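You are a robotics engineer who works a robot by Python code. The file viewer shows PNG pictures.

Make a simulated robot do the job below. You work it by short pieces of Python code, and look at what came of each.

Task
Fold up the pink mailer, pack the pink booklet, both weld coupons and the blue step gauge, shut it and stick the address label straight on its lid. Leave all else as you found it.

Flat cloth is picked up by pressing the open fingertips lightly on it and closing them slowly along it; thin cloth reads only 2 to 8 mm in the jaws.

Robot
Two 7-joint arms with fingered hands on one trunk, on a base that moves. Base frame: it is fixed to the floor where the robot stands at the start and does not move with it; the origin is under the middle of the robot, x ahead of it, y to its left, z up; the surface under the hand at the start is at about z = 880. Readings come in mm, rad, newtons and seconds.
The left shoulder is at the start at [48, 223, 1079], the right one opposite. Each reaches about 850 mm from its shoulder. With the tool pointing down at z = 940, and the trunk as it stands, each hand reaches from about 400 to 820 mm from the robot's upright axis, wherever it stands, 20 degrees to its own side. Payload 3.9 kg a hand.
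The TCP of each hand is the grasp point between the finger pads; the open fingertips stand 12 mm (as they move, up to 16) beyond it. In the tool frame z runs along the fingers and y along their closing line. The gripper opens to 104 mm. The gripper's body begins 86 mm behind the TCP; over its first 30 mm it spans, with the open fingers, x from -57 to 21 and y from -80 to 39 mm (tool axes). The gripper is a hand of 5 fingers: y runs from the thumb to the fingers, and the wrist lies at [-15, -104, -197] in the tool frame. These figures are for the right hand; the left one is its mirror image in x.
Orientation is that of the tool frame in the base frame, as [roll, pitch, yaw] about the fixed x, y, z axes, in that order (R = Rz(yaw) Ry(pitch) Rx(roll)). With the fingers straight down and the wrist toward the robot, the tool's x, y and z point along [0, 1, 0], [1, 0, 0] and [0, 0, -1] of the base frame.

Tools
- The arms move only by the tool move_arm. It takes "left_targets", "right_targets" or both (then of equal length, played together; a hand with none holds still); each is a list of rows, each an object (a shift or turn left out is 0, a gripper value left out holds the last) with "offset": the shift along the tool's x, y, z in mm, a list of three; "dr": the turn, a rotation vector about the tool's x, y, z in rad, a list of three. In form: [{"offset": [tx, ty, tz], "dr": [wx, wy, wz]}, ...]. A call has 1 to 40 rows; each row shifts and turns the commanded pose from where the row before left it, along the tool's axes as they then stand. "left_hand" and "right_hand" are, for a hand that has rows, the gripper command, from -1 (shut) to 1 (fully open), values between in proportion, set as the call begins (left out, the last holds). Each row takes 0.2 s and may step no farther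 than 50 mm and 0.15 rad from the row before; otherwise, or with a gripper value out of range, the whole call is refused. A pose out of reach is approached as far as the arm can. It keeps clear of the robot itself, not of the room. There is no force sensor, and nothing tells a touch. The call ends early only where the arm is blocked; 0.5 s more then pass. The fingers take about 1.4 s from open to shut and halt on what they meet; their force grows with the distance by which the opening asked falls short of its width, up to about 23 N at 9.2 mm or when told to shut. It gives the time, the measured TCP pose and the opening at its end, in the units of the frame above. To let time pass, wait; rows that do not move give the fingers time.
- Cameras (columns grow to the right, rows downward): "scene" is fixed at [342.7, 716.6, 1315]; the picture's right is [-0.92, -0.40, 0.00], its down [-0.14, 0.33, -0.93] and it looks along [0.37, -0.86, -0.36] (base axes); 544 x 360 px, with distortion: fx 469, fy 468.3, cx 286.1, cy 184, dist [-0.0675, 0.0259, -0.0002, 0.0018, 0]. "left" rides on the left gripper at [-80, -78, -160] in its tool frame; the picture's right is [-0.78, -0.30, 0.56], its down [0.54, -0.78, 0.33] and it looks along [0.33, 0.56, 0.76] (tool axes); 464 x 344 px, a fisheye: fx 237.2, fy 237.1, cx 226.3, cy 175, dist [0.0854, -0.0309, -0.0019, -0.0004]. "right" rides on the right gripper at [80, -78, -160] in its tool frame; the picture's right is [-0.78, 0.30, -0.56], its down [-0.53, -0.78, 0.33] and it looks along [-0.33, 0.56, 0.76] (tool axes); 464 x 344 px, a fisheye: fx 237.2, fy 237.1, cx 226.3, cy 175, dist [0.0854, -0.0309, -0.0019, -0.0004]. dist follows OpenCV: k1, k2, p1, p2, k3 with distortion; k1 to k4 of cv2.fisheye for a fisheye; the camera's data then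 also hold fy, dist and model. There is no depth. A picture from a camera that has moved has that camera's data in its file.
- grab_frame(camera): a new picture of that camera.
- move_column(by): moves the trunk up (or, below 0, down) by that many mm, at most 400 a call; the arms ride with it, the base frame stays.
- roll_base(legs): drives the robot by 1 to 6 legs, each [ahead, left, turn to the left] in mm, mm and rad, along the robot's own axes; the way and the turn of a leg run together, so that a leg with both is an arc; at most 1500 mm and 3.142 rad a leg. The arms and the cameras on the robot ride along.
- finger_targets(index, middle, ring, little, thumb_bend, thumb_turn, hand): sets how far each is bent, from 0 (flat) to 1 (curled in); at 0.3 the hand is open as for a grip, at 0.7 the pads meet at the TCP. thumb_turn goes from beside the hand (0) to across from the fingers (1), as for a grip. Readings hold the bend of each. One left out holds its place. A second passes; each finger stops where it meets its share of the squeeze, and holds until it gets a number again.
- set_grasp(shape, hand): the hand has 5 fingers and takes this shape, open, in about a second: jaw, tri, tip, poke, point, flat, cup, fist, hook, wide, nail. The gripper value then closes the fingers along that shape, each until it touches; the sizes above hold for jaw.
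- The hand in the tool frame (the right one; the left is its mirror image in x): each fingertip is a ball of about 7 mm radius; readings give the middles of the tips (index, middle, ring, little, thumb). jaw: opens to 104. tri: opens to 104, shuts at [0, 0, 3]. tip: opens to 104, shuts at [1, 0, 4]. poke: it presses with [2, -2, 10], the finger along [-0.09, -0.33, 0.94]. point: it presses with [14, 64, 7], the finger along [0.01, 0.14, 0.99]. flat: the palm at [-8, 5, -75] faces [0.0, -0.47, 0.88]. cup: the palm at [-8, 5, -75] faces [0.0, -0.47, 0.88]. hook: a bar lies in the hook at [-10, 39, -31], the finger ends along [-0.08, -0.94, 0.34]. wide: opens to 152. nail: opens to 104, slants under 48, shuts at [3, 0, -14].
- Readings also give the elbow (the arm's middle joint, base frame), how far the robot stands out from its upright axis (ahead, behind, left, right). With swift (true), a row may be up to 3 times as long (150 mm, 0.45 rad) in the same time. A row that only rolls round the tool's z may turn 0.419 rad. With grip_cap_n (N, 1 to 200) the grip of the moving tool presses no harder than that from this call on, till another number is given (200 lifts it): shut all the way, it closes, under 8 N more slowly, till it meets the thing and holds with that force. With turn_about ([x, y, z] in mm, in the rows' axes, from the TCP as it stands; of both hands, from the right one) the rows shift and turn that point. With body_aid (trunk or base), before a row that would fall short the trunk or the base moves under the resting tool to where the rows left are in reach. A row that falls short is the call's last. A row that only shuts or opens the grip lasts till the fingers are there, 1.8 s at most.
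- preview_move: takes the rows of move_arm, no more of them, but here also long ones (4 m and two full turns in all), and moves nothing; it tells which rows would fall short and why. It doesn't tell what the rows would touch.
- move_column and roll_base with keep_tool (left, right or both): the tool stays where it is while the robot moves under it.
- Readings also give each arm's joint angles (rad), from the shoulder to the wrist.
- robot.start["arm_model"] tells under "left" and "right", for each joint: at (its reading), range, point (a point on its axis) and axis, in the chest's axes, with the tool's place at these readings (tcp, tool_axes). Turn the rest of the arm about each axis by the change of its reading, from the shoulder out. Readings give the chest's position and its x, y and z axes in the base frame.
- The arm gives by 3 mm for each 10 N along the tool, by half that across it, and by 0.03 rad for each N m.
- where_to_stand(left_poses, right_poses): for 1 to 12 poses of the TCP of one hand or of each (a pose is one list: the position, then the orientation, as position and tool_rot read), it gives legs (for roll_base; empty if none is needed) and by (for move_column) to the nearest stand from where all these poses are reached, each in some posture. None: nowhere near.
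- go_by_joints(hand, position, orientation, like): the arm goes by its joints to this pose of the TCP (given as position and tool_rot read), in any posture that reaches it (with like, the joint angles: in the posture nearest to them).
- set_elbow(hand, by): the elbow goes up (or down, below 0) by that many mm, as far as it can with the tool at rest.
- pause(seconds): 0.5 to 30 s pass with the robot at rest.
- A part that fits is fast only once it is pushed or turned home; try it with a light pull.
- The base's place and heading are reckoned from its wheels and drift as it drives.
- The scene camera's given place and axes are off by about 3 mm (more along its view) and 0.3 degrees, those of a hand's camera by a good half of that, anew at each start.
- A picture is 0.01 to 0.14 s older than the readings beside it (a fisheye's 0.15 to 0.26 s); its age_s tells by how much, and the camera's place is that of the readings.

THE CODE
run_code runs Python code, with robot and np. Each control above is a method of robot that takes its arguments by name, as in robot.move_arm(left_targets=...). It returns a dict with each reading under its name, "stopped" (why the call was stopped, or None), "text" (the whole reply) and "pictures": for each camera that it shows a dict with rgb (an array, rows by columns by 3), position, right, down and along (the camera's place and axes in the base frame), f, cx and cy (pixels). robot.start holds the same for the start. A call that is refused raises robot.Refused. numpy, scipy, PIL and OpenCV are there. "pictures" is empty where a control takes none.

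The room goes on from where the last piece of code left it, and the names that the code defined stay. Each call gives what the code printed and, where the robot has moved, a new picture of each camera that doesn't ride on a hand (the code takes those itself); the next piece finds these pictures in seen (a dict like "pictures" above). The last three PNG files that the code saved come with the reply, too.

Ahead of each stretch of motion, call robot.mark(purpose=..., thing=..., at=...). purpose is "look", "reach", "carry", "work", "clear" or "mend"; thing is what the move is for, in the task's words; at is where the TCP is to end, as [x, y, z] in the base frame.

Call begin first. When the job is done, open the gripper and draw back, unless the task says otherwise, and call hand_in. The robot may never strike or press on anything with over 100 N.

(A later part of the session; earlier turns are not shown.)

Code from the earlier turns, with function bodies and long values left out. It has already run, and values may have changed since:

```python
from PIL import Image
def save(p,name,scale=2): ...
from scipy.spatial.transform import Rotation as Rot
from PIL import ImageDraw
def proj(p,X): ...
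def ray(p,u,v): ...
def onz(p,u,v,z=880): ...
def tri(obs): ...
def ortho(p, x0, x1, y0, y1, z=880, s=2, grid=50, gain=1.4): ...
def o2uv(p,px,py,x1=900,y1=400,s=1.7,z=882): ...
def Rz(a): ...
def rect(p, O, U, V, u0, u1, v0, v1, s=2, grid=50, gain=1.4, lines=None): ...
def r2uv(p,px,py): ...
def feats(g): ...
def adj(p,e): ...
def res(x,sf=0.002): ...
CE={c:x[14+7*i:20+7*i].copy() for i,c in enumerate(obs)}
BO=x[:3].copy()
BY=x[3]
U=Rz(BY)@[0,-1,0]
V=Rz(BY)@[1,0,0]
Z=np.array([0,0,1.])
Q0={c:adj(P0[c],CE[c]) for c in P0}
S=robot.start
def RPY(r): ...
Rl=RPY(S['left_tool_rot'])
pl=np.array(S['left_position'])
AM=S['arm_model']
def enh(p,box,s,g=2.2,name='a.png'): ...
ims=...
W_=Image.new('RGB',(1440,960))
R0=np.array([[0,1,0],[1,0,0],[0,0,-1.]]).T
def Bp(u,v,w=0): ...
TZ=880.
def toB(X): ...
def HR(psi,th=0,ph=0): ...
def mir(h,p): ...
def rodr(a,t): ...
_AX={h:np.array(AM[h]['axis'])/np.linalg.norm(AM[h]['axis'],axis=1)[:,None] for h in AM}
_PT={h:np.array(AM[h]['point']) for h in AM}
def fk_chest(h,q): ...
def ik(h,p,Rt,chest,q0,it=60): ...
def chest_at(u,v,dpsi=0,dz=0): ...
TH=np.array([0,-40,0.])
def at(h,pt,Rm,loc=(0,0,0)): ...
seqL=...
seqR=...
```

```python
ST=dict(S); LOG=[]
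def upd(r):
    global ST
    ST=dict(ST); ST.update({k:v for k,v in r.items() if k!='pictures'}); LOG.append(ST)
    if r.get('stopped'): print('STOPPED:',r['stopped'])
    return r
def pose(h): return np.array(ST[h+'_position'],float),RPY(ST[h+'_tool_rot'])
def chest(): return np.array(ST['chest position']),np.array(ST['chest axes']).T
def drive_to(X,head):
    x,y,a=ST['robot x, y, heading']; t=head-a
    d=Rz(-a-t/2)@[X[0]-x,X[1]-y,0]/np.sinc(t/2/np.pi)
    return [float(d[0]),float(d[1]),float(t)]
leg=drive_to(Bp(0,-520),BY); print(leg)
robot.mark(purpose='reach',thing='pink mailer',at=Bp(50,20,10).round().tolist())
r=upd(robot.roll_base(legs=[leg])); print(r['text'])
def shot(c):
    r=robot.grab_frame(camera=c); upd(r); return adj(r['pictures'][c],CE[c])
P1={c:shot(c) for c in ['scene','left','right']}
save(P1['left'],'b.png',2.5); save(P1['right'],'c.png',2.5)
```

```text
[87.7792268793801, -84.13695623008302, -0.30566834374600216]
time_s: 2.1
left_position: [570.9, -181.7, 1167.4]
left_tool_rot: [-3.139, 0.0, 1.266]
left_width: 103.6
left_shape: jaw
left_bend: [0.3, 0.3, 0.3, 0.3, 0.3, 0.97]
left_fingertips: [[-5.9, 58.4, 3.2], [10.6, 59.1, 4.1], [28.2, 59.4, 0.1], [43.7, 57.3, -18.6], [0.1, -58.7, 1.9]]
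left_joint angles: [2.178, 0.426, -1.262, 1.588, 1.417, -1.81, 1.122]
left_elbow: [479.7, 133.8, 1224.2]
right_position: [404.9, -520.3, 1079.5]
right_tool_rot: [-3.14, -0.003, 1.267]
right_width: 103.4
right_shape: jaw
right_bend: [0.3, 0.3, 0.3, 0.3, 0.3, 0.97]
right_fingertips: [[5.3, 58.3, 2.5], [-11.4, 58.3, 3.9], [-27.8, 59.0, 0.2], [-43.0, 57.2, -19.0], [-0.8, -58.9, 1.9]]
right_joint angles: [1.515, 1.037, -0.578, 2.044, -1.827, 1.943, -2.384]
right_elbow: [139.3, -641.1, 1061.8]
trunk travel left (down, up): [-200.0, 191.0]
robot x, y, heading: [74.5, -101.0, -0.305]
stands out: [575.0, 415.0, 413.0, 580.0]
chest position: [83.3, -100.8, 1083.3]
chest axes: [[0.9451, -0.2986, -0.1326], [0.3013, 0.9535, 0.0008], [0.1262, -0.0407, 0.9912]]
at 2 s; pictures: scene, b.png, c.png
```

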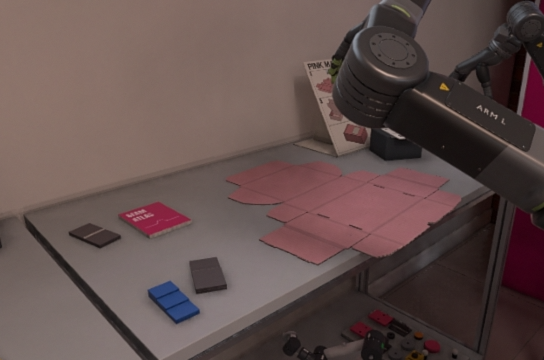

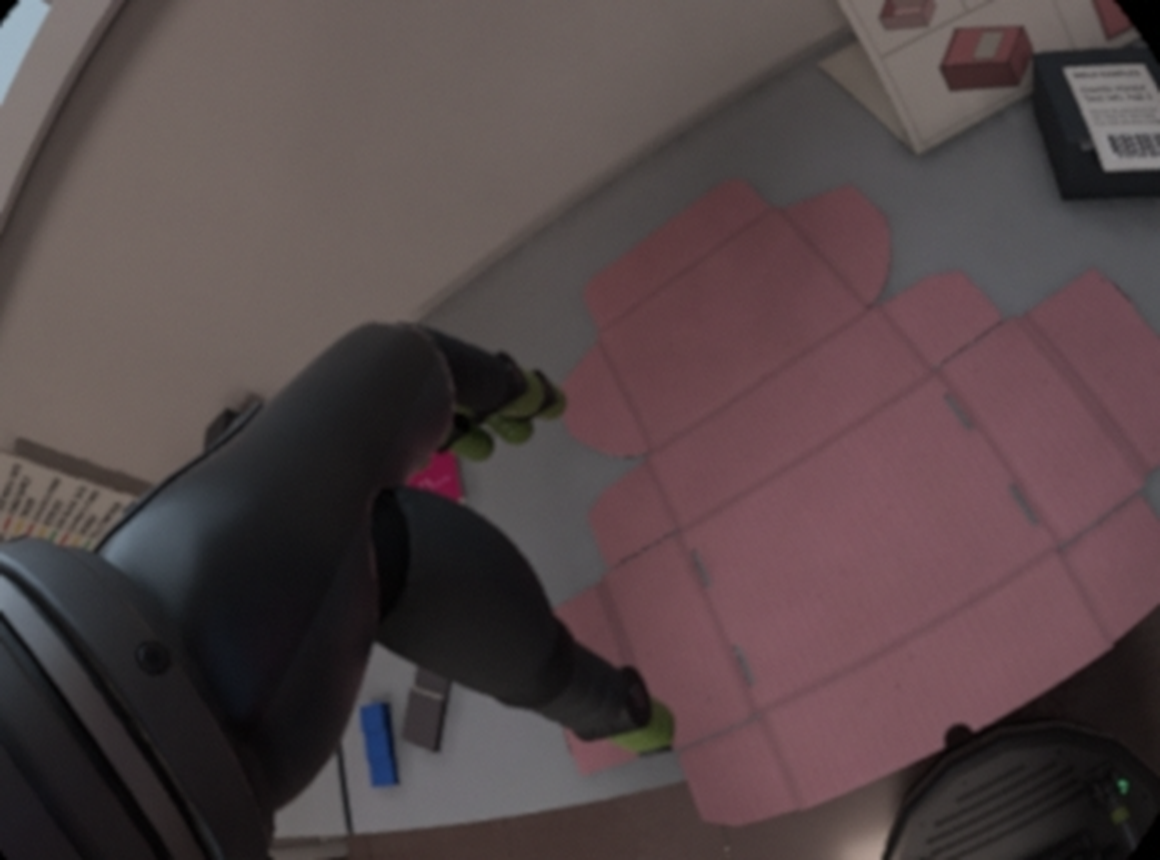

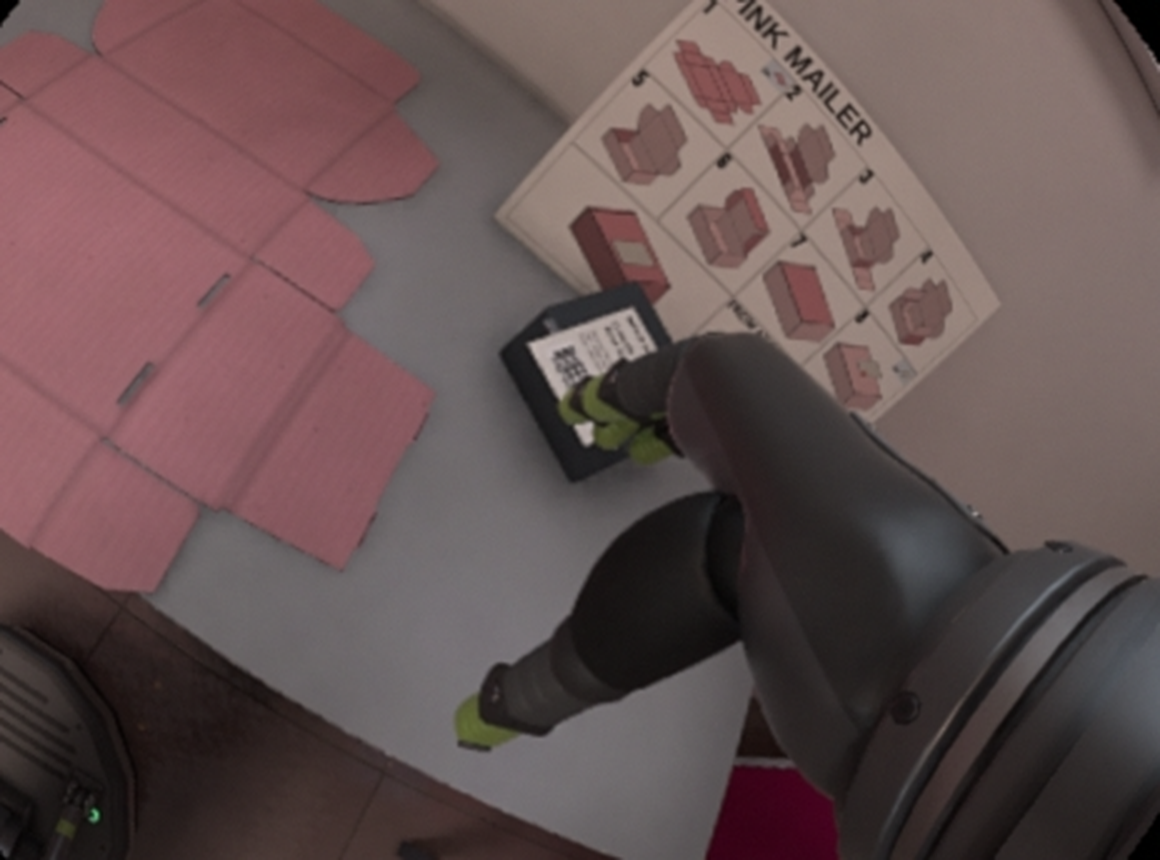

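```python
p=P1['right']
# sheet plane from scene + right
a=onz(p,497/2.5,217/2.5,880); print('sheet LL',toB(a))
c1=tri([(Q0['scene'],909/3-.33,186/3-.33),(Q0['right'],977/2.5-.3,277/2.5-.3)]); print('sheet UL',toB(c1[0]),c1[1])
su=Rz(np.radians(-22.4))@[0,-1,0]; sv=c1[0]-a; sv-=su*(sv@su); print(np.linalg.norm(sv)); sv/=np.linalg.norm(sv)
frames=[shot('right') for _ in range(6)]
pa=dict(p); pa['rgb']=np.mean([f['rgb'] for f in frames],0).astype(np.float32)
rect(pa,a,su,sv,-20,340,-20,300,s=3.6,grid=0,gain=1.7).save('a.png')
def top(p,w=3,box=(-320,320,-200,400),s=2,lines=None,gain=1.5,grid=50): return rect(p,Bp(0,0,w),U,V,*box,s=s,gain=gain,lines=lines,grid=grid)
LN=[[(-119,-78.6),(119,-78.6),(119,78.6),(-119,78.6),(-119,-78.6)],[(-280,-72),(-280,72)],[(280,-72),(280,72)],[(-110,155.4),(110,155.4),(110,307),(-110,307),(-110,155.4)],[(-119,-155.6),(119,-155.6)]]
top(P1['left'],lines=LN).save('b.png'); top(P1['right'],lines=LN).save('c.png')
```

```text
sheet LL [247.86736792 270.48693753   0.        ]
sheet UL [261.75962022 409.024678   264.63749371] [array([0. , 0.4]), array([ 0.4, -0.2])]
299.02440914965877
at 2 s; pictures: a.png, b.png, c.png
```

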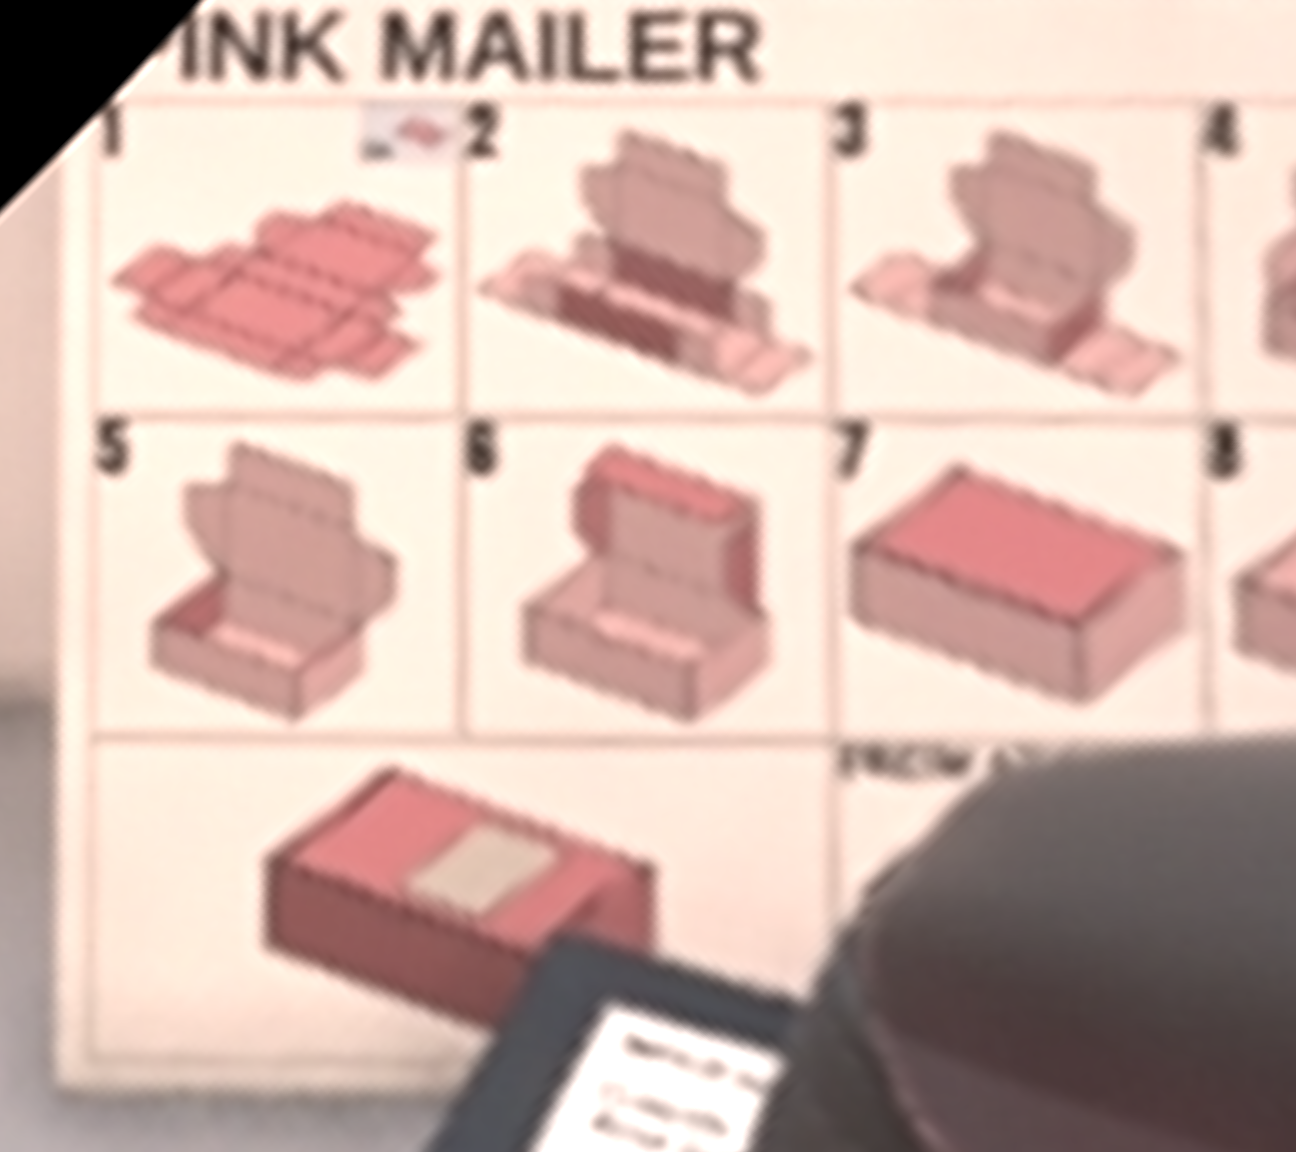

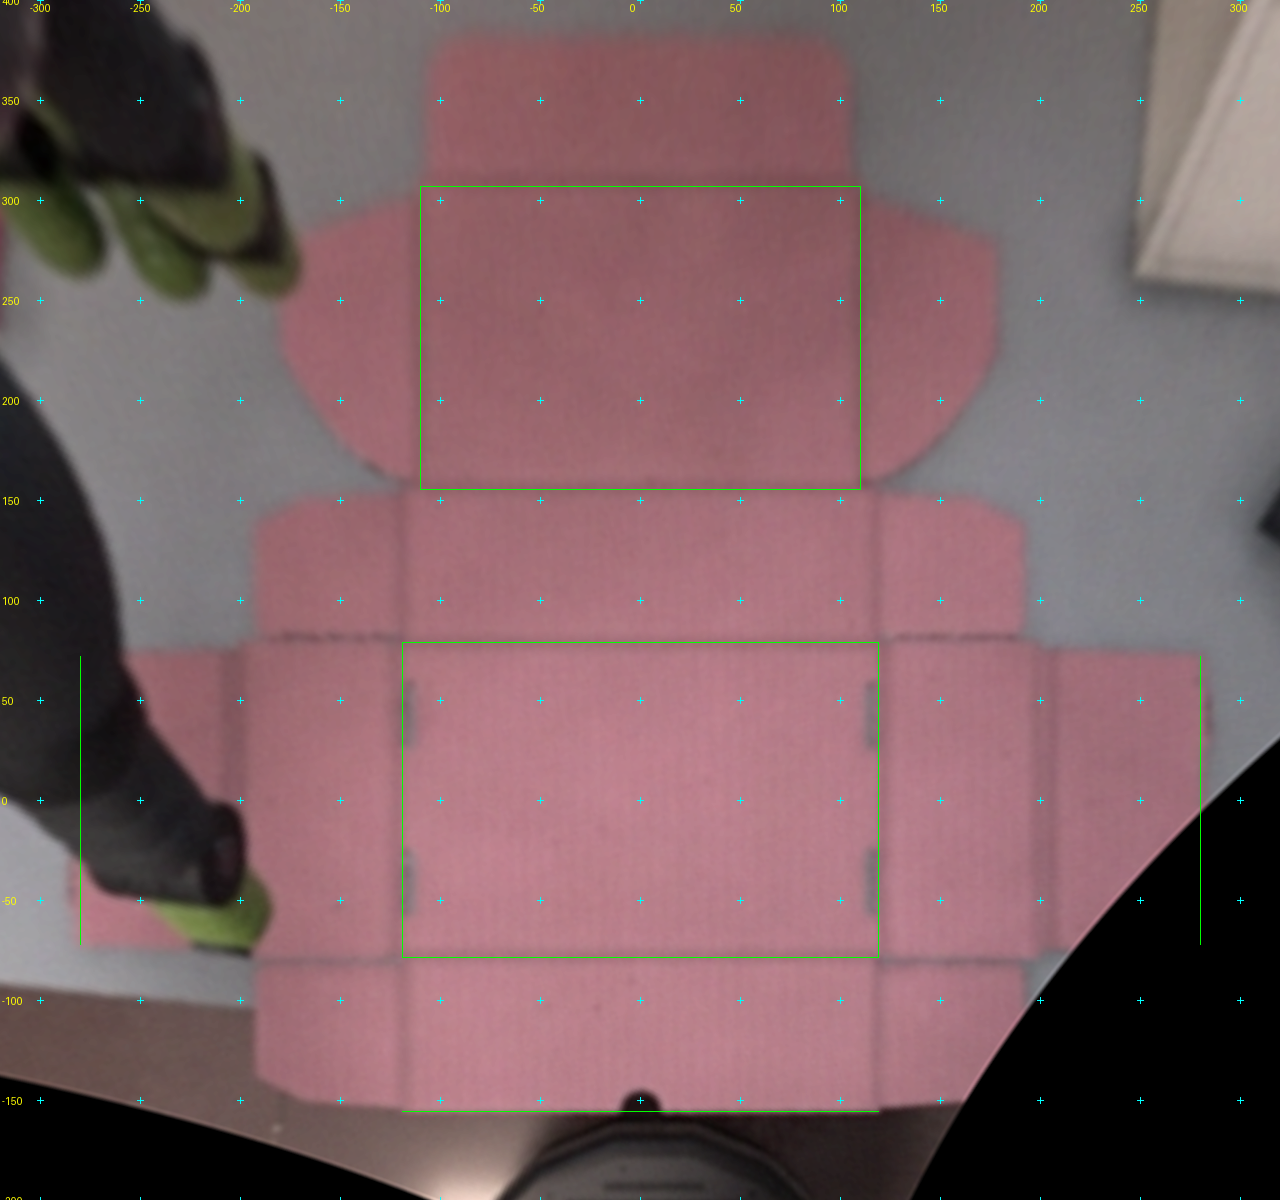

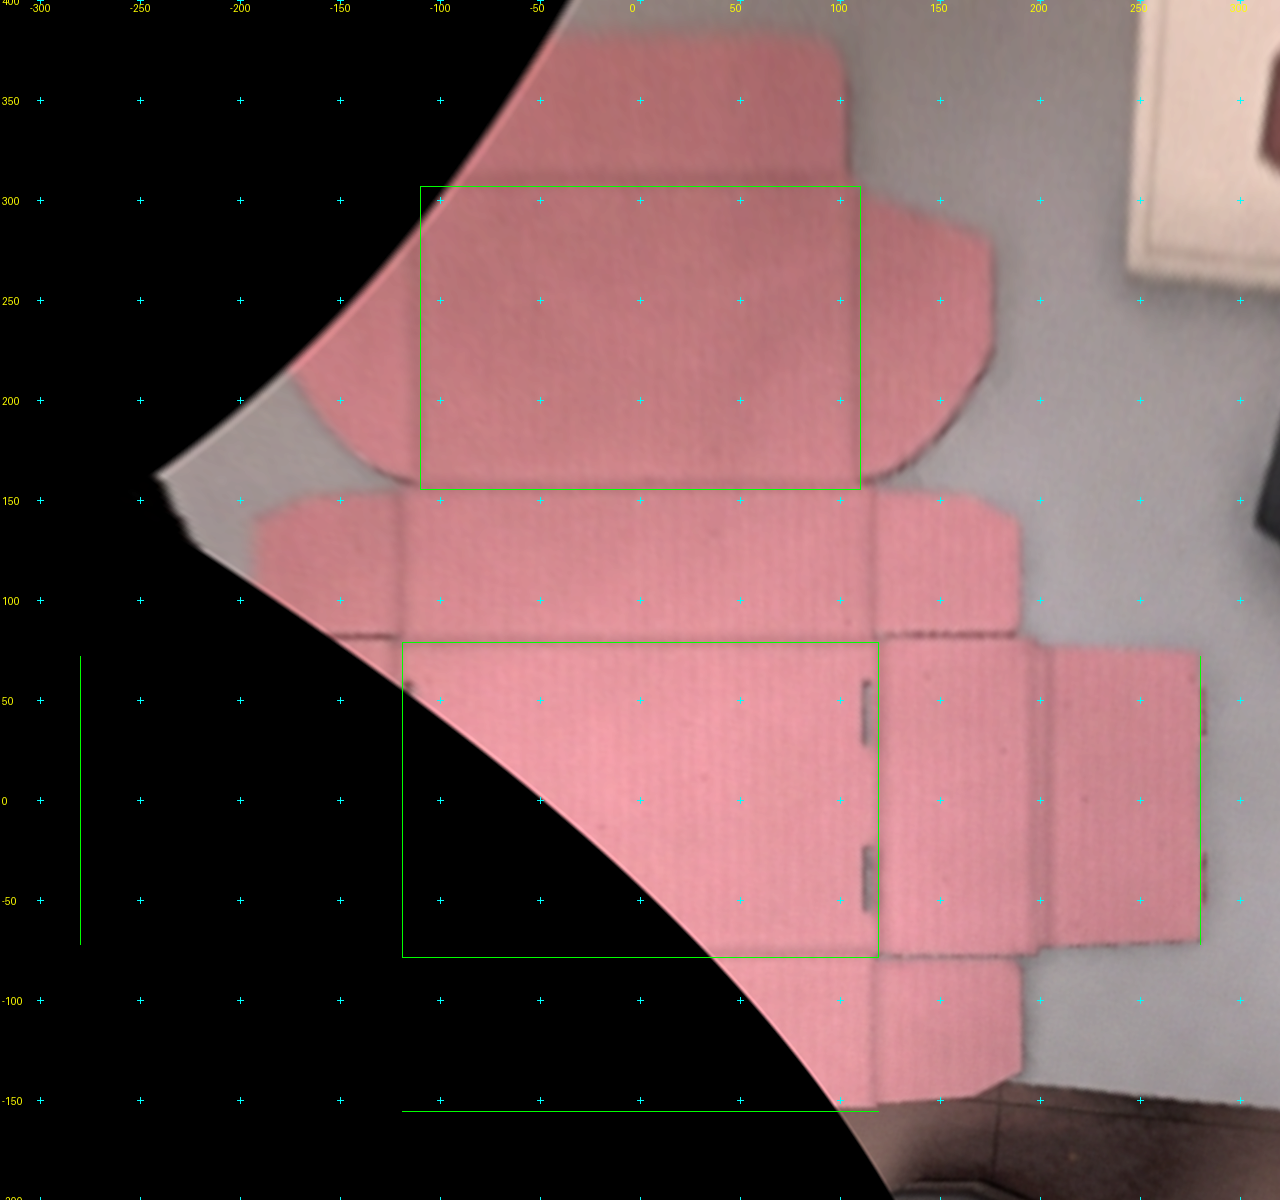

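```python
from scipy.spatial.transform import Slerp
CMD={h:pose(h) for h in ('left','right')}
def interp(h,wps,step=40,astep=0.13,loc=None,start=None):
    # wps: list of (p,R[,step]); straight lines of the point loc, slerp of R
    out=[]; p0,Ra=start if start is not None else CMD[h]; l=np.zeros(3) if loc is None else mir(h,loc)
    for w in wps:
        p1,Rb=w[0],w[1]; st=w[2] if len(w)>2 else step
        rv=Rot.from_matrix(Ra.T@Rb).as_rotvec(); a=p0+Ra@l; b=p1+Rb@l
        n=max(1,int(np.ceil(max(np.linalg.norm(p1-p0)/st,np.linalg.norm(b-a)/st,np.linalg.norm(rv)/astep)-1e-6)))
        for k in range(1,n+1):
            Rk=Ra@Rot.from_rotvec(rv*k/n).as_matrix(); out.append((a+(b-a)*k/n-Rk@l,Rk))
        p0,Ra=p1,Rb
    return out
def torows(h,ps):
    rows=[];p0,Ra=CMD[h]
    for p1,Rb in ps:
        rows.append({'offset':[float(t) for t in Ra.T@(p1-p0)],'dr':[float(t) for t in Rot.from_matrix(Ra.T@Rb).as_rotvec()]}); p0,Ra=p1,Rb
    return rows
def rep(h):
    p,Rm=pose(h); e=p-CMD[h][0]
    print(h,'tcp',toB(p).round(1),'err',np.array([e@U,e@V,e[2]]).round(1),'rot err',np.linalg.norm(Rot.from_matrix(CMD[h][1].T@Rm).as_rotvec()).round(3),'w',ST[h+'_width'],'q',np.round(ST[h+'_joint angles'],2),'elb',toB(ST[h+'_elbow']).round())
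def tips(h):
    p,Rm=pose(h); return toB(p+np.array(ST[h+'_fingertips'])@Rm.T)
def prep(L,R):
    ps={h:list(x) for h,x in (('left',L),('right',R)) if x}
    n=max(len(x) for x in ps.values())
    for h in ps: ps[h]+= [ps[h][-1]]*(n-len(ps[h]))
    return ps,n
def preview(L=None,R=None):
    ps,n=prep(L,R); r=robot.preview_move(**{h+'_targets':torows(h,ps[h][:40]) for h in ps}); print(n,'rows:',r['text'][:700])
def go(L=None,R=None,lh=None,rh=None,quiet=False,**kw):
    ps,n=prep(L,R)
    for i in range(0,n,40):
        a={h+'_targets':torows(h,ps[h][i:i+40]) for h in ps}
        if lh is not None: a['left_hand']=lh
        if rh is not None: a['right_hand']=rh
        r=upd(robot.move_arm(**a,**kw))
        for h in ps: CMD[h]=ps[h][min(n,i+40)-1]
        first=r['text'].split('time_s')[0].strip()
        if first: print('TEXT:',first)
        if r['stopped']:
            for h in ps: rep(h); CMD[h]=pose(h)
            print(r['text']); return r
    if not quiet:
        for h in ps: rep(h)
    return r
def mark(p,t,X): robot.mark(purpose=p,thing=t,at=[float(round(a)) for a in X])
tgt=at('left',(-70,-165,90),HR(-55,20),(0,-20,-10))
L=interp('left',[tgt],step=45); preview(L)
mark('reach','pink mailer front wall',tgt[0])
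r=upd(robot.set_grasp(shape='nail',hand='left')); print(ST['left_fingertips'],ST['left_bend'])
r=go(L,lh=-0.6); print(r['text'])
pl=shot('left'); save(pl,'b.png',2.5); enh(pl,(150,100,330,320),5,1.8,'c.png')
```

```text
8 rows: every row is in reach
left fingertips at the last pose, as now bent (base frame): [[453.0, -211.0, 986.0], [469.0, -207.0, 985.0], [485.0, -201.0, 990.0], [497.0, -188.0, 1006.0], [425.0, -104.0, 947.0]]
[[-1.0, 56.8, 2.6], [9.0, -4.1, -44.6], [25.1, -6.9, -50.0], [36.6, -10.2, -54.4], [0.1, -58.7, 1.9]] [0.31, 0.92, 0.92, 0.92, 0.3, 0.97]
left tcp [ -52.  -149.7   89.1] err [-0.2  2.6  1.7] rot err 0.006 w 20.9 q [ 1.51  1.   -1.2   2.48  1.14 -0.92  0.65] elb [-489. -283.  171.]
time_s: 5.8
left_position: [444.6, -157.1, 969.1]
left_tool_rot: [2.789, -0.002, 0.311]
left_width: 20.9
left_shape: nail
left_bend: [0.72, 0.93, 0.95, 0.96, 0.5, 1.0]
left_fingertips: [[-3.2, 17.7, -14.2], [9.4, -3.9, -48.0], [24.5, -7.0, -56.3], [35.3, -7.9, -61.7], [-1.6, -18.1, -15.6]]
left_joint angles: [1.513, 1.005, -1.196, 2.482, 1.138, -0.925, 0.646]
left_elbow: [448.3, 300.2, 1051.3]
right_position: [404.1, -520.9, 1079.5]
right_tool_rot: [-3.141, 0.0, 1.262]
right_width: 103.4
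right_shape: jaw
right_bend: [0.3, 0.3, 0.3, 0.3, 0.3, 0.97]
right_fingertips: [[5.3, 58.3, 2.5], [-11.4, 58.3, 3.9], [-27.8, 59.0, 0.2], [-43.0, 57.2, -19.0], [-0.8, -58.9, 1.9]]
right_joint angles: [1.504, 1.04, -0.579, 2.044, -1.833, 1.934, -2.386]
right_elbow: [137.1, -640.0, 1061.7]
left joints allow a turn about the tool's z of: [3.84, 0.0]
trunk travel left (down, up): [-200.0, 191.0]
robot x, y, heading: [74.5, -101.0, -0.305]
stands out: [518.0, 414.0, 559.0, 580.0]
chest position: [83.0, -99.8, 1085.8]
chest axes: [[0.9455, -0.2987, -0.1296], [0.3013, 0.9535, 0.0005], [0.1235, -0.0395, 0.9916]]
at 6 s; pictures: scene, b.png, c.png
```

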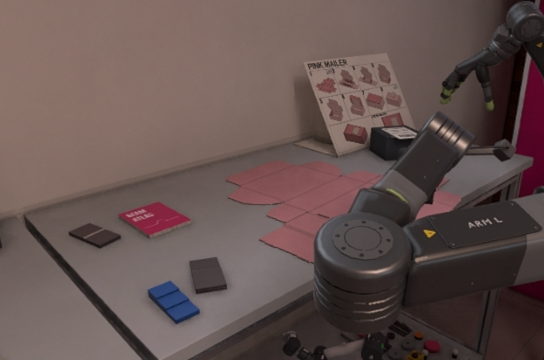

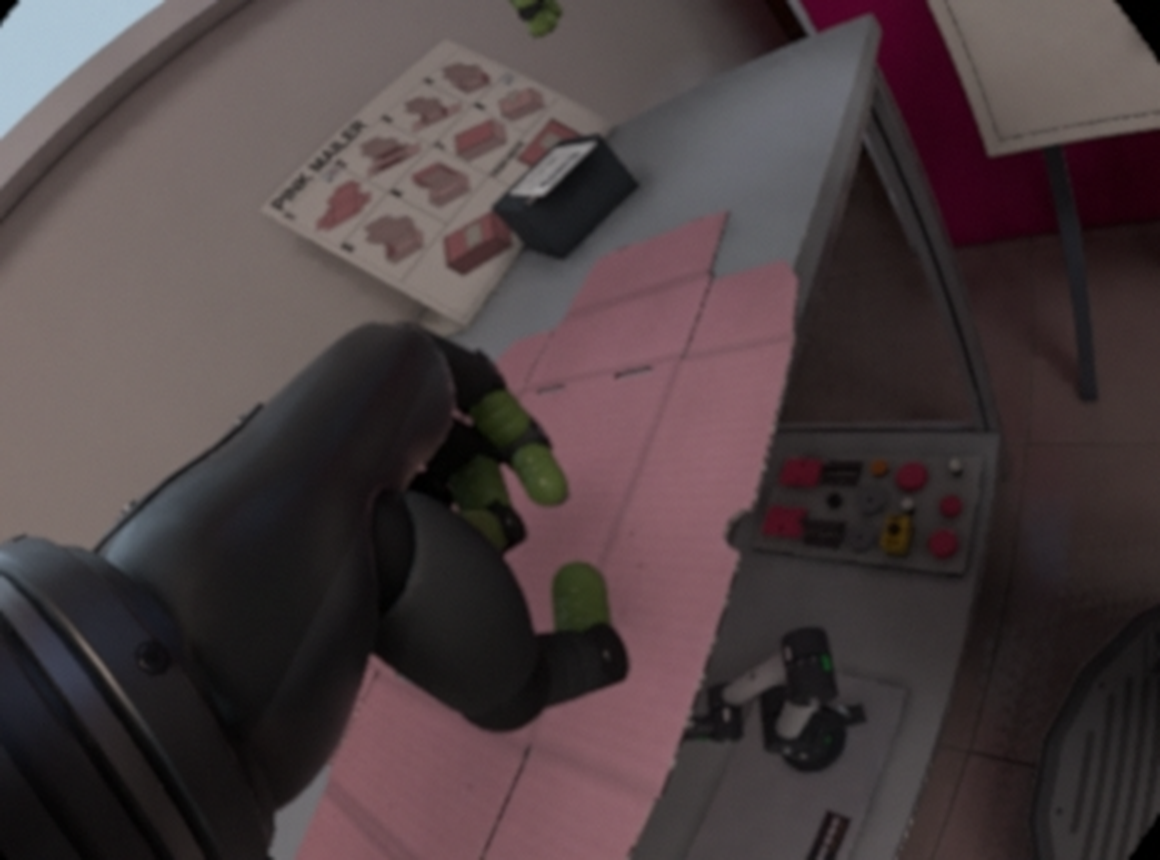

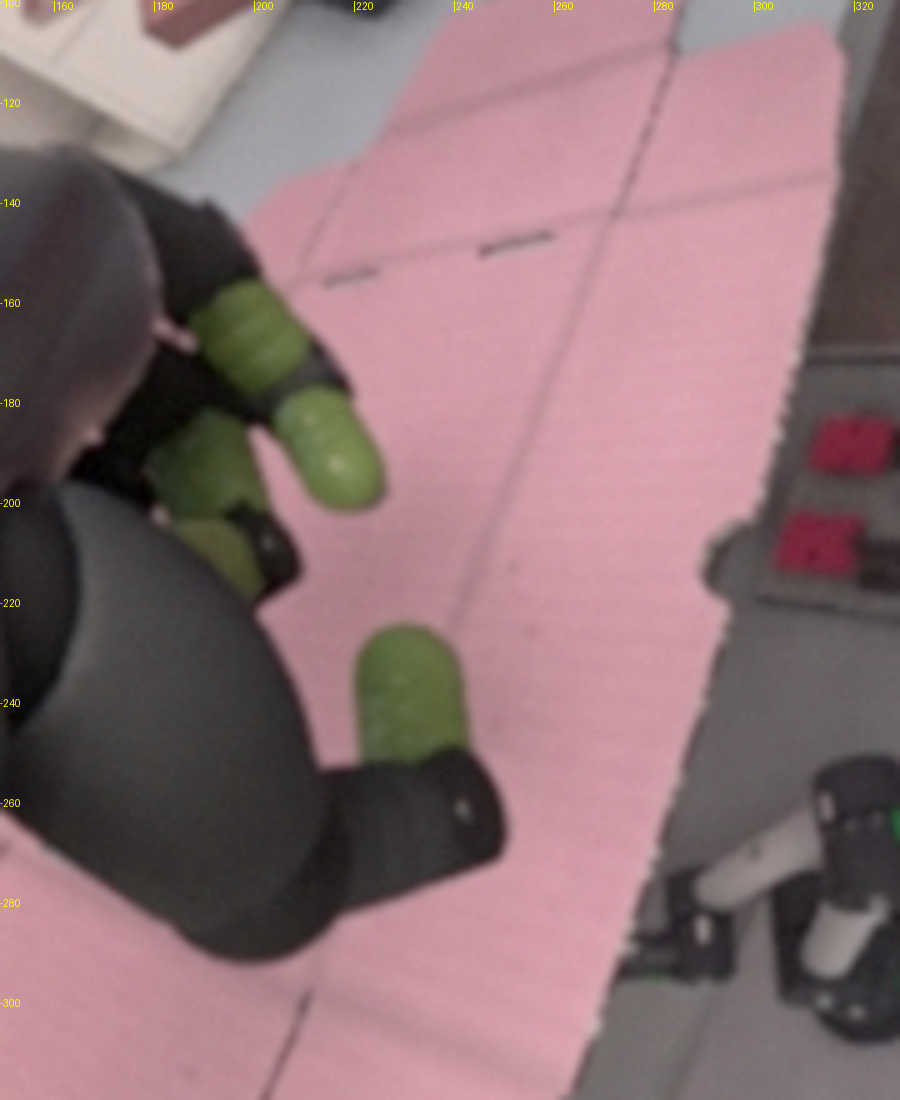

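```python
def prof(h,p,x=-2,box=(-90,90,-30,110),s=6):
    P,Rm=pose(h); return rect(p,P+Rm[:,0]*x,Rm[:,1],-Rm[:,2],*box,s=s,grid=10,gain=2.0)
prof('left',pl).save('a.png')
top(pl,lines=LN).save('b.png')
ps_=shot('scene')
rect(ps_,a,su,sv,-20,420,-20,300,s=3,grid=0,gain=1.7).save('c.png')
```

```text
at 6 s; pictures: a.png, b.png, c.png
```

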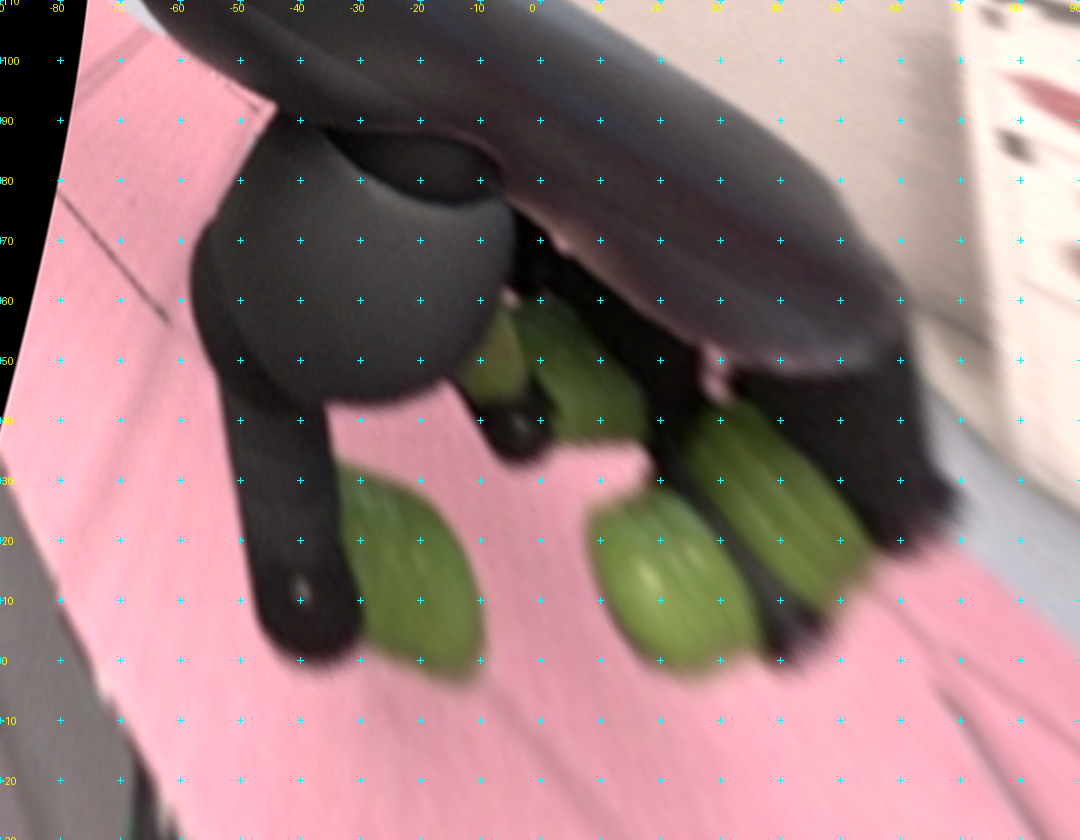

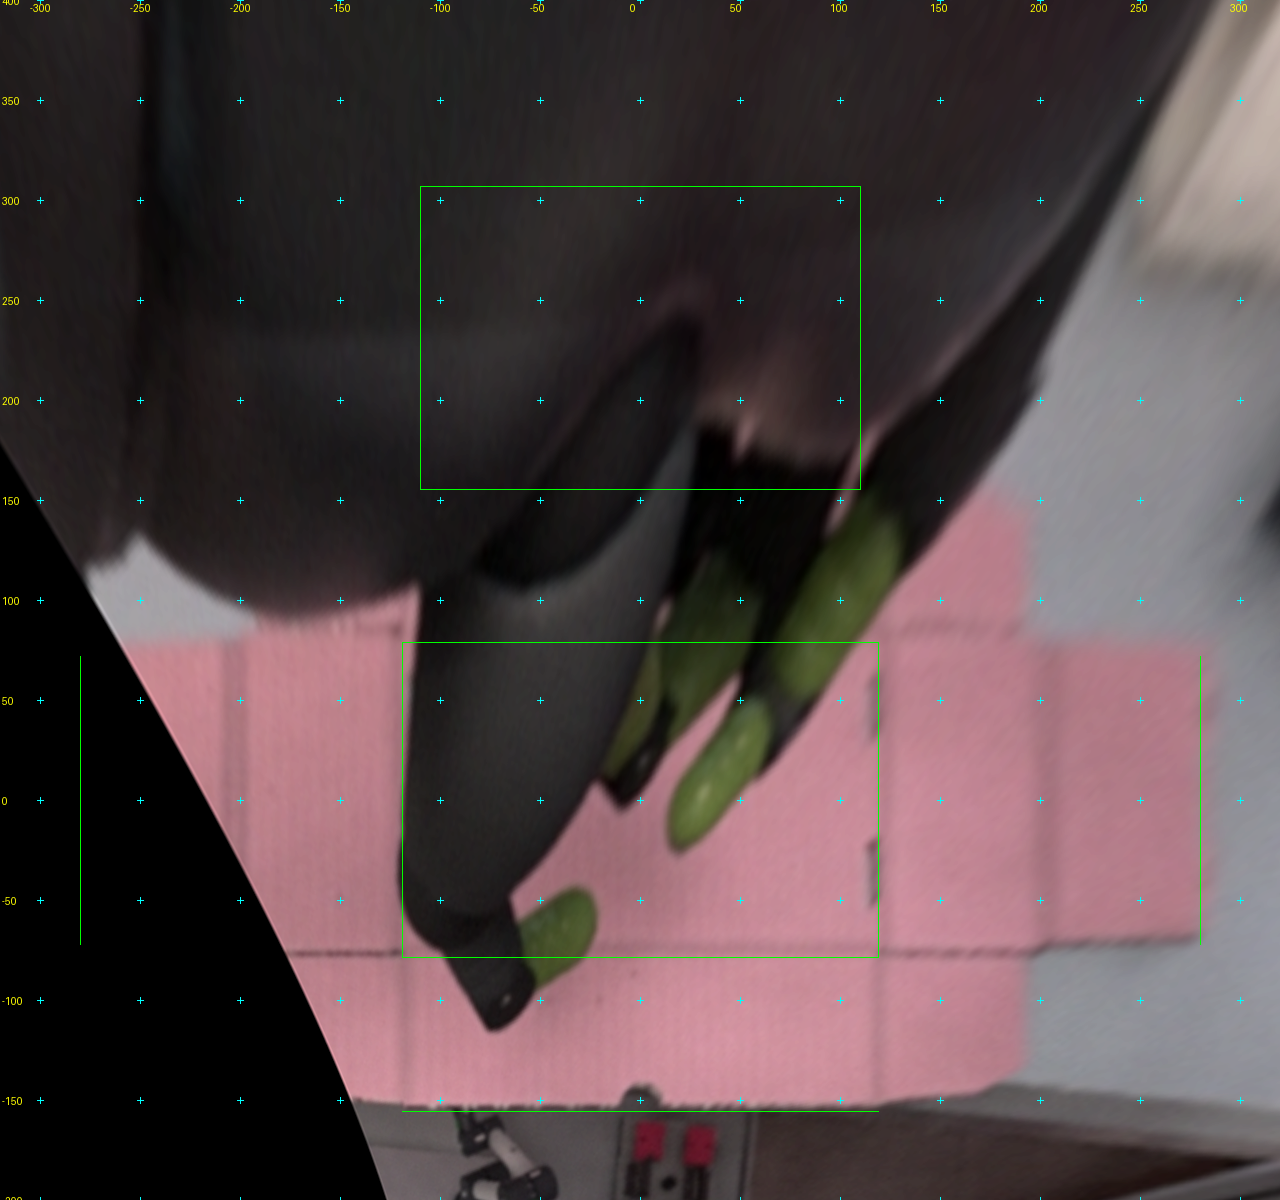

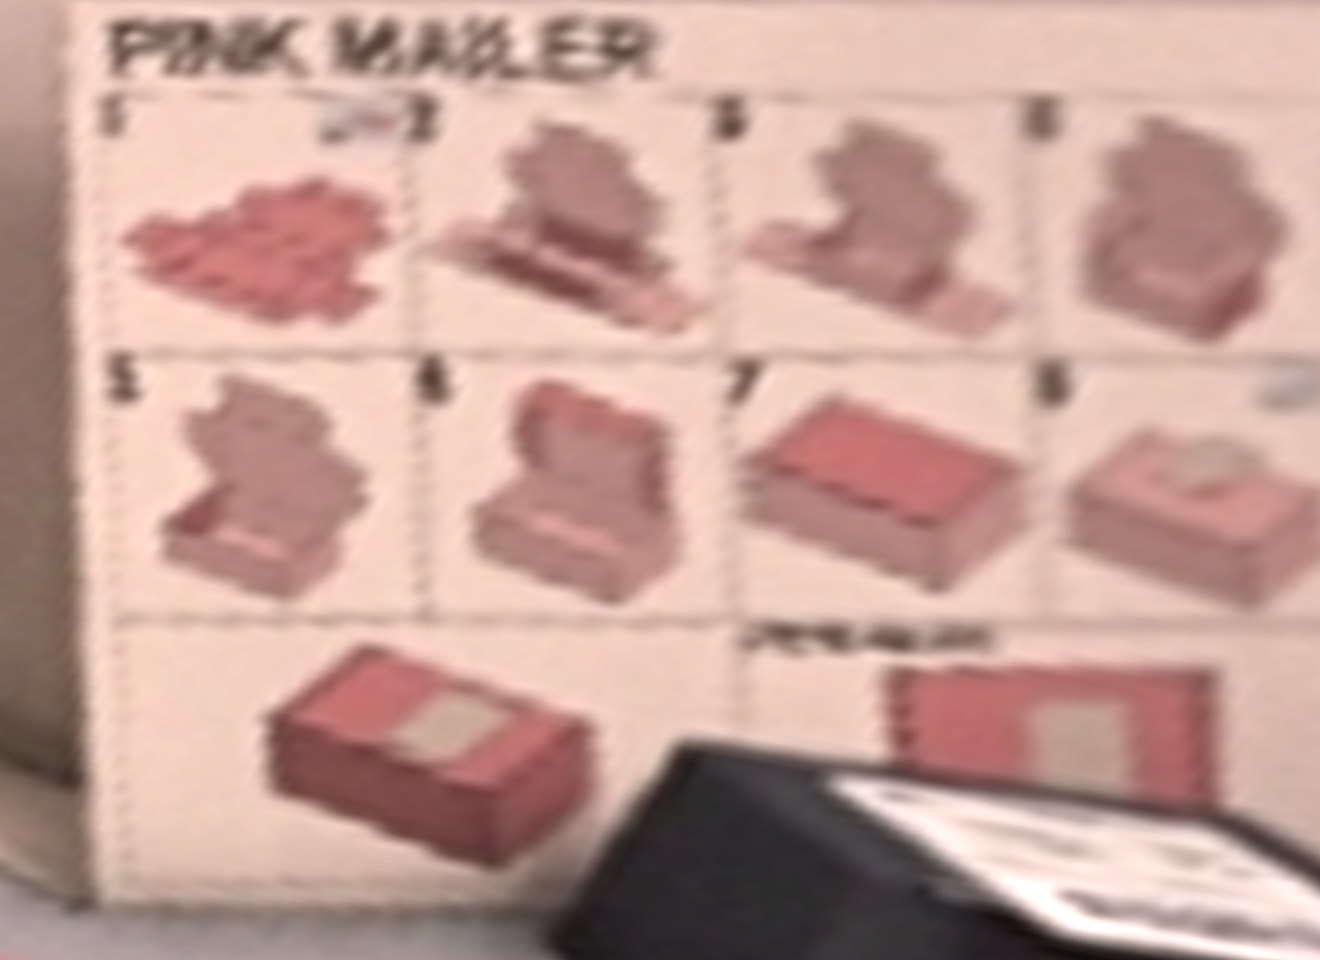

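```python
def rpy(Rm): return [float(t) for t in Rot.from_matrix(Rm).as_euler('xyz')]
def gbj(h,p,Rm,like=None):
    a=dict(hand=h,position=[float(t) for t in p],orientation=rpy(Rm))
    if like is not None: a['like']=[float(t) for t in like]
    r=upd(robot.go_by_joints(**a)); CMD[h]=(np.array(p,float),Rm) if not r['stopped'] else pose(h); rep(h); return r
tg=(Bp(110,10,120),HR(65,0))
q,err,mg,pts=ik('right',*tg,chest(),[1.5,0.65,-1.16,1.58,1.8,-1.34,-0.3]); print(q.round(2),err,mg,toB(pts[3]))
mark('reach','pink mailer',tg[0])
r=gbj('right',*tg,like=q); print(r['text'][:300])
pr=shot('right'); save(pr,'b.png',2.5); top(pr,lines=LN).save('c.png')
```

```text
[ 1.69  0.69 -1.19  1.6   1.72 -1.31 -0.23] 1.8780306995965196e-13 0.6928677108163488 [ 419.14265668 -211.1108796   206.74712599]
right tcp [110.   10.1 119.3] err [ 0.   0.1 -0.7] rot err 0.003 w 103.7 q [ 1.69  0.7  -1.18  1.61  1.72 -1.32 -0.22] elb [ 423. -211.  204.]
time_s: 12.4
left_position: [444.8, -157.0, 969.2]
left_tool_rot: [2.789, 0.0, 0.31]
left_width: 20.9
left_shape: nail
left_bend: [0.72, 0.93, 0.95, 0.96, 0.5, 1.0]
left_fingertips: [[-3.2, 17.7, -14.2], [9.4, -3.9, -48.0], [24.5, -7.0, -56.3], [35.3, -7.9, -61.7], [-1.6, -18.1, -15.6]]
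left_joint a
at 12 s; pictures: scene, b.png, c.png
```

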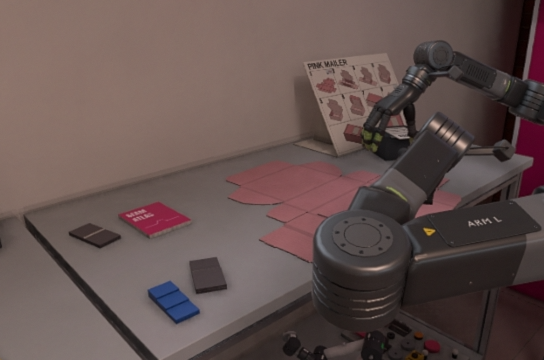

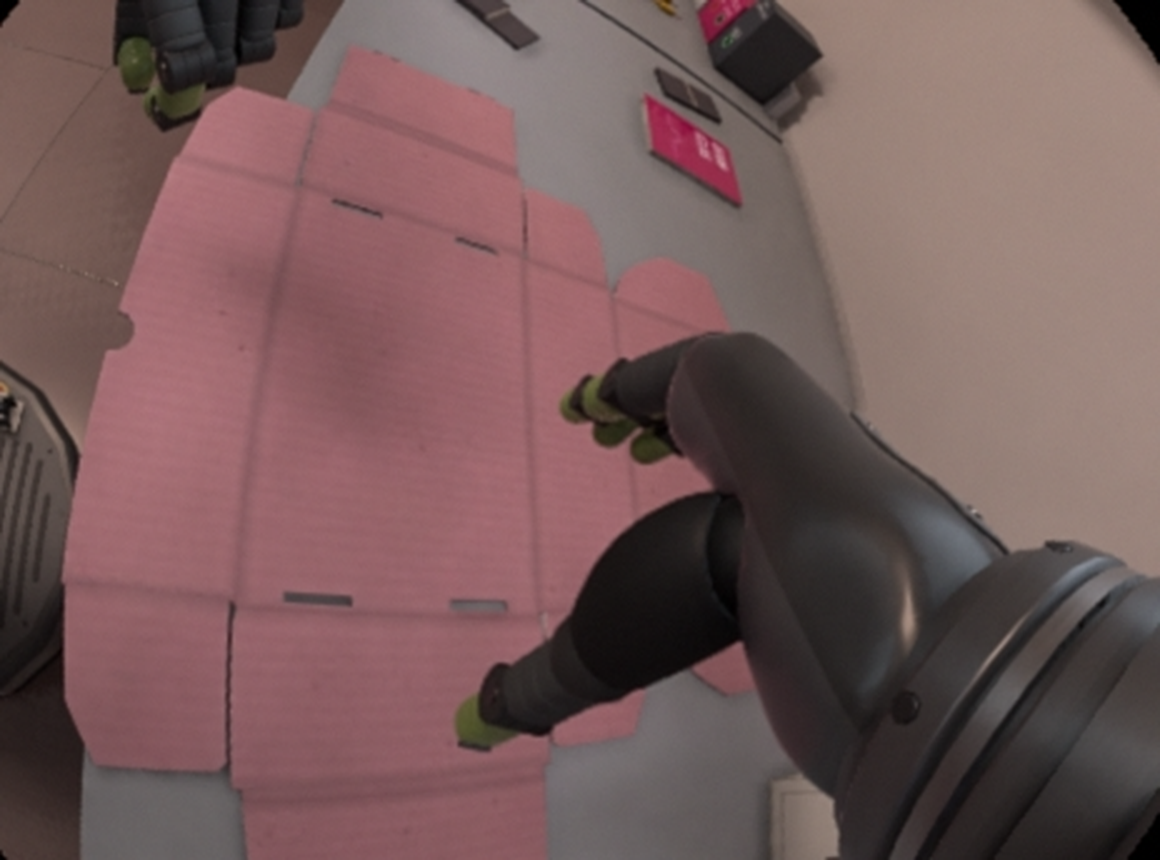

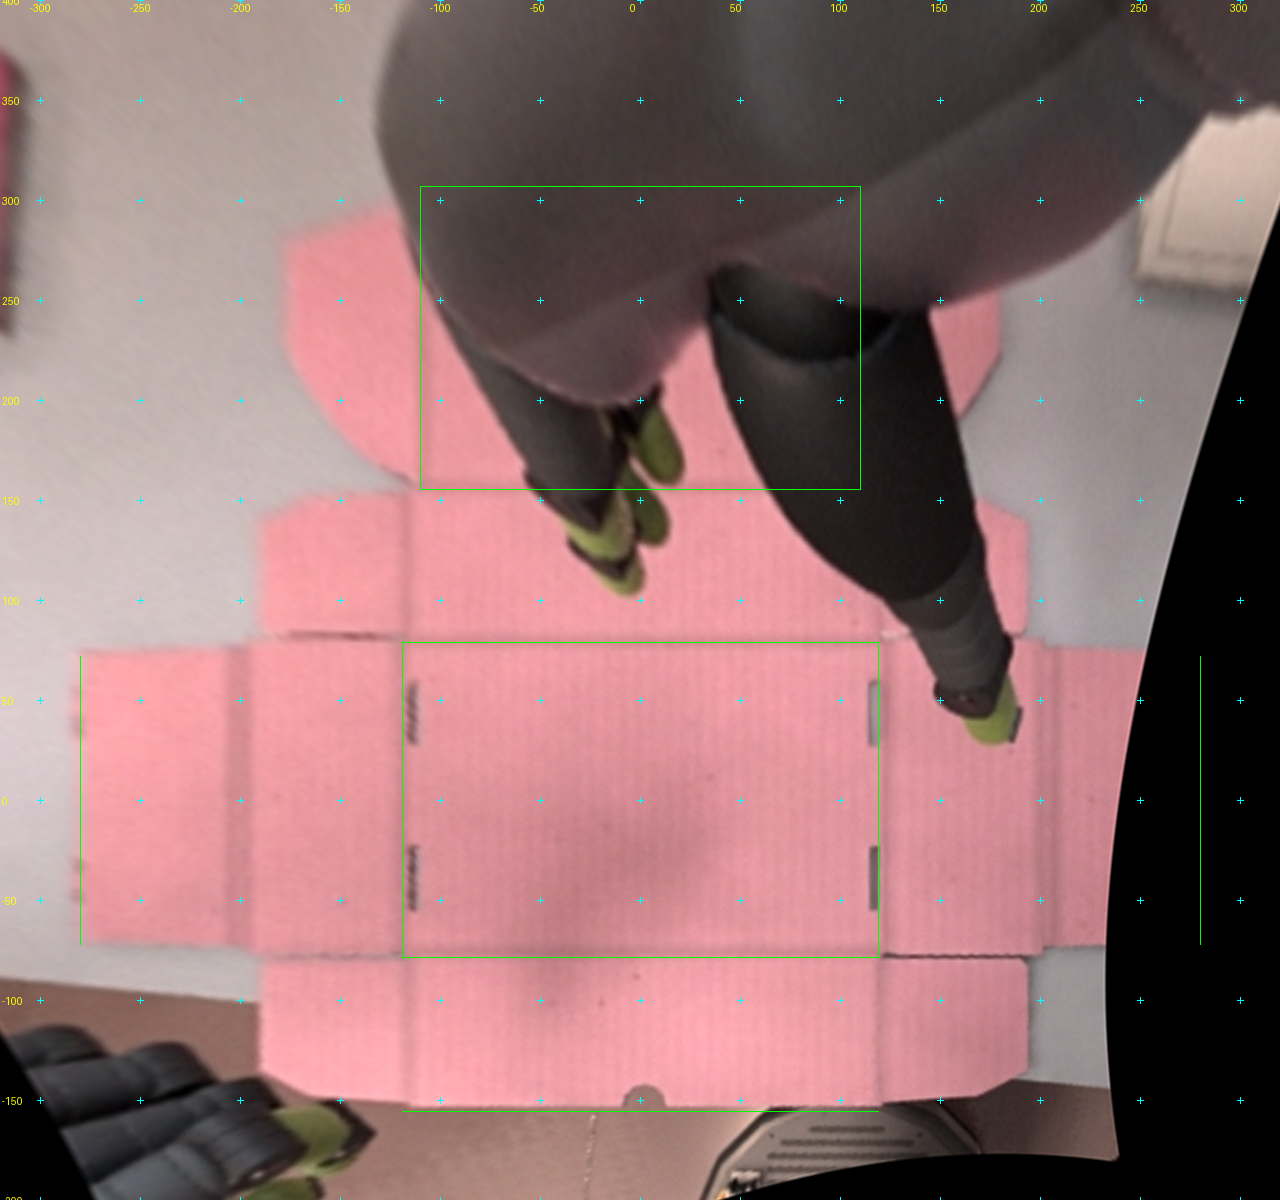

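```python
BO=BO+1.5*U+2*V
THK=(0,-29,-15)
def lt(pt,*o,loc=THK): return at('left',pt,HR(*o),loc)
w=[lt((-25,-183,25),-42,35),lt((-25,-181,-13),-42,42),lt((-25,-143,-13),-42,42)+(15,)]
L=interp('left',w,step=35,loc=THK); preview(L)
q=ST['left_joint angles']
for x_ in w:
    q,err,mg,pts=ik('left',x_[0],x_[1],chest(),q); print(q.round(2),round(err,1),toB(pts[3]).round(),toB(pts[5]).round())
```

```text
8 rows: left hand would fall short: row 1, 2, 3, 4, 5 (row 1: joint 4 at its end (1 is at the shoulder); short by 15.0 mm and 0.07 rad; another posture of the arm reaches the last pose; with body_aid the robot looks for a place from which the rows are in reach)
left fingertips at the last pose, as now bent (base frame): [[460.0, -218.0, 899.0], [450.0, -179.0, 910.0], [460.0, -164.0, 914.0], [467.0, -154.0, 918.0], [447.0, -194.0, 876.0]]
[ 0.91  0.75 -1.14  2.51  0.14 -1.15  0.95] 66.8 [-433. -291.   24.] [-145. -270.  117.]
[ 0.54  0.75 -1.03  2.51 -0.13 -0.87  0.86] 23.8 [-436. -364.  -27.] [-155. -296.   65.]
[ 0.57  0.72 -0.95  2.44  0.01 -0.81  0.78] 0.0 [-427. -353.  -29.] [-155. -265.   72.]
at 12 s; pictures: scene
```

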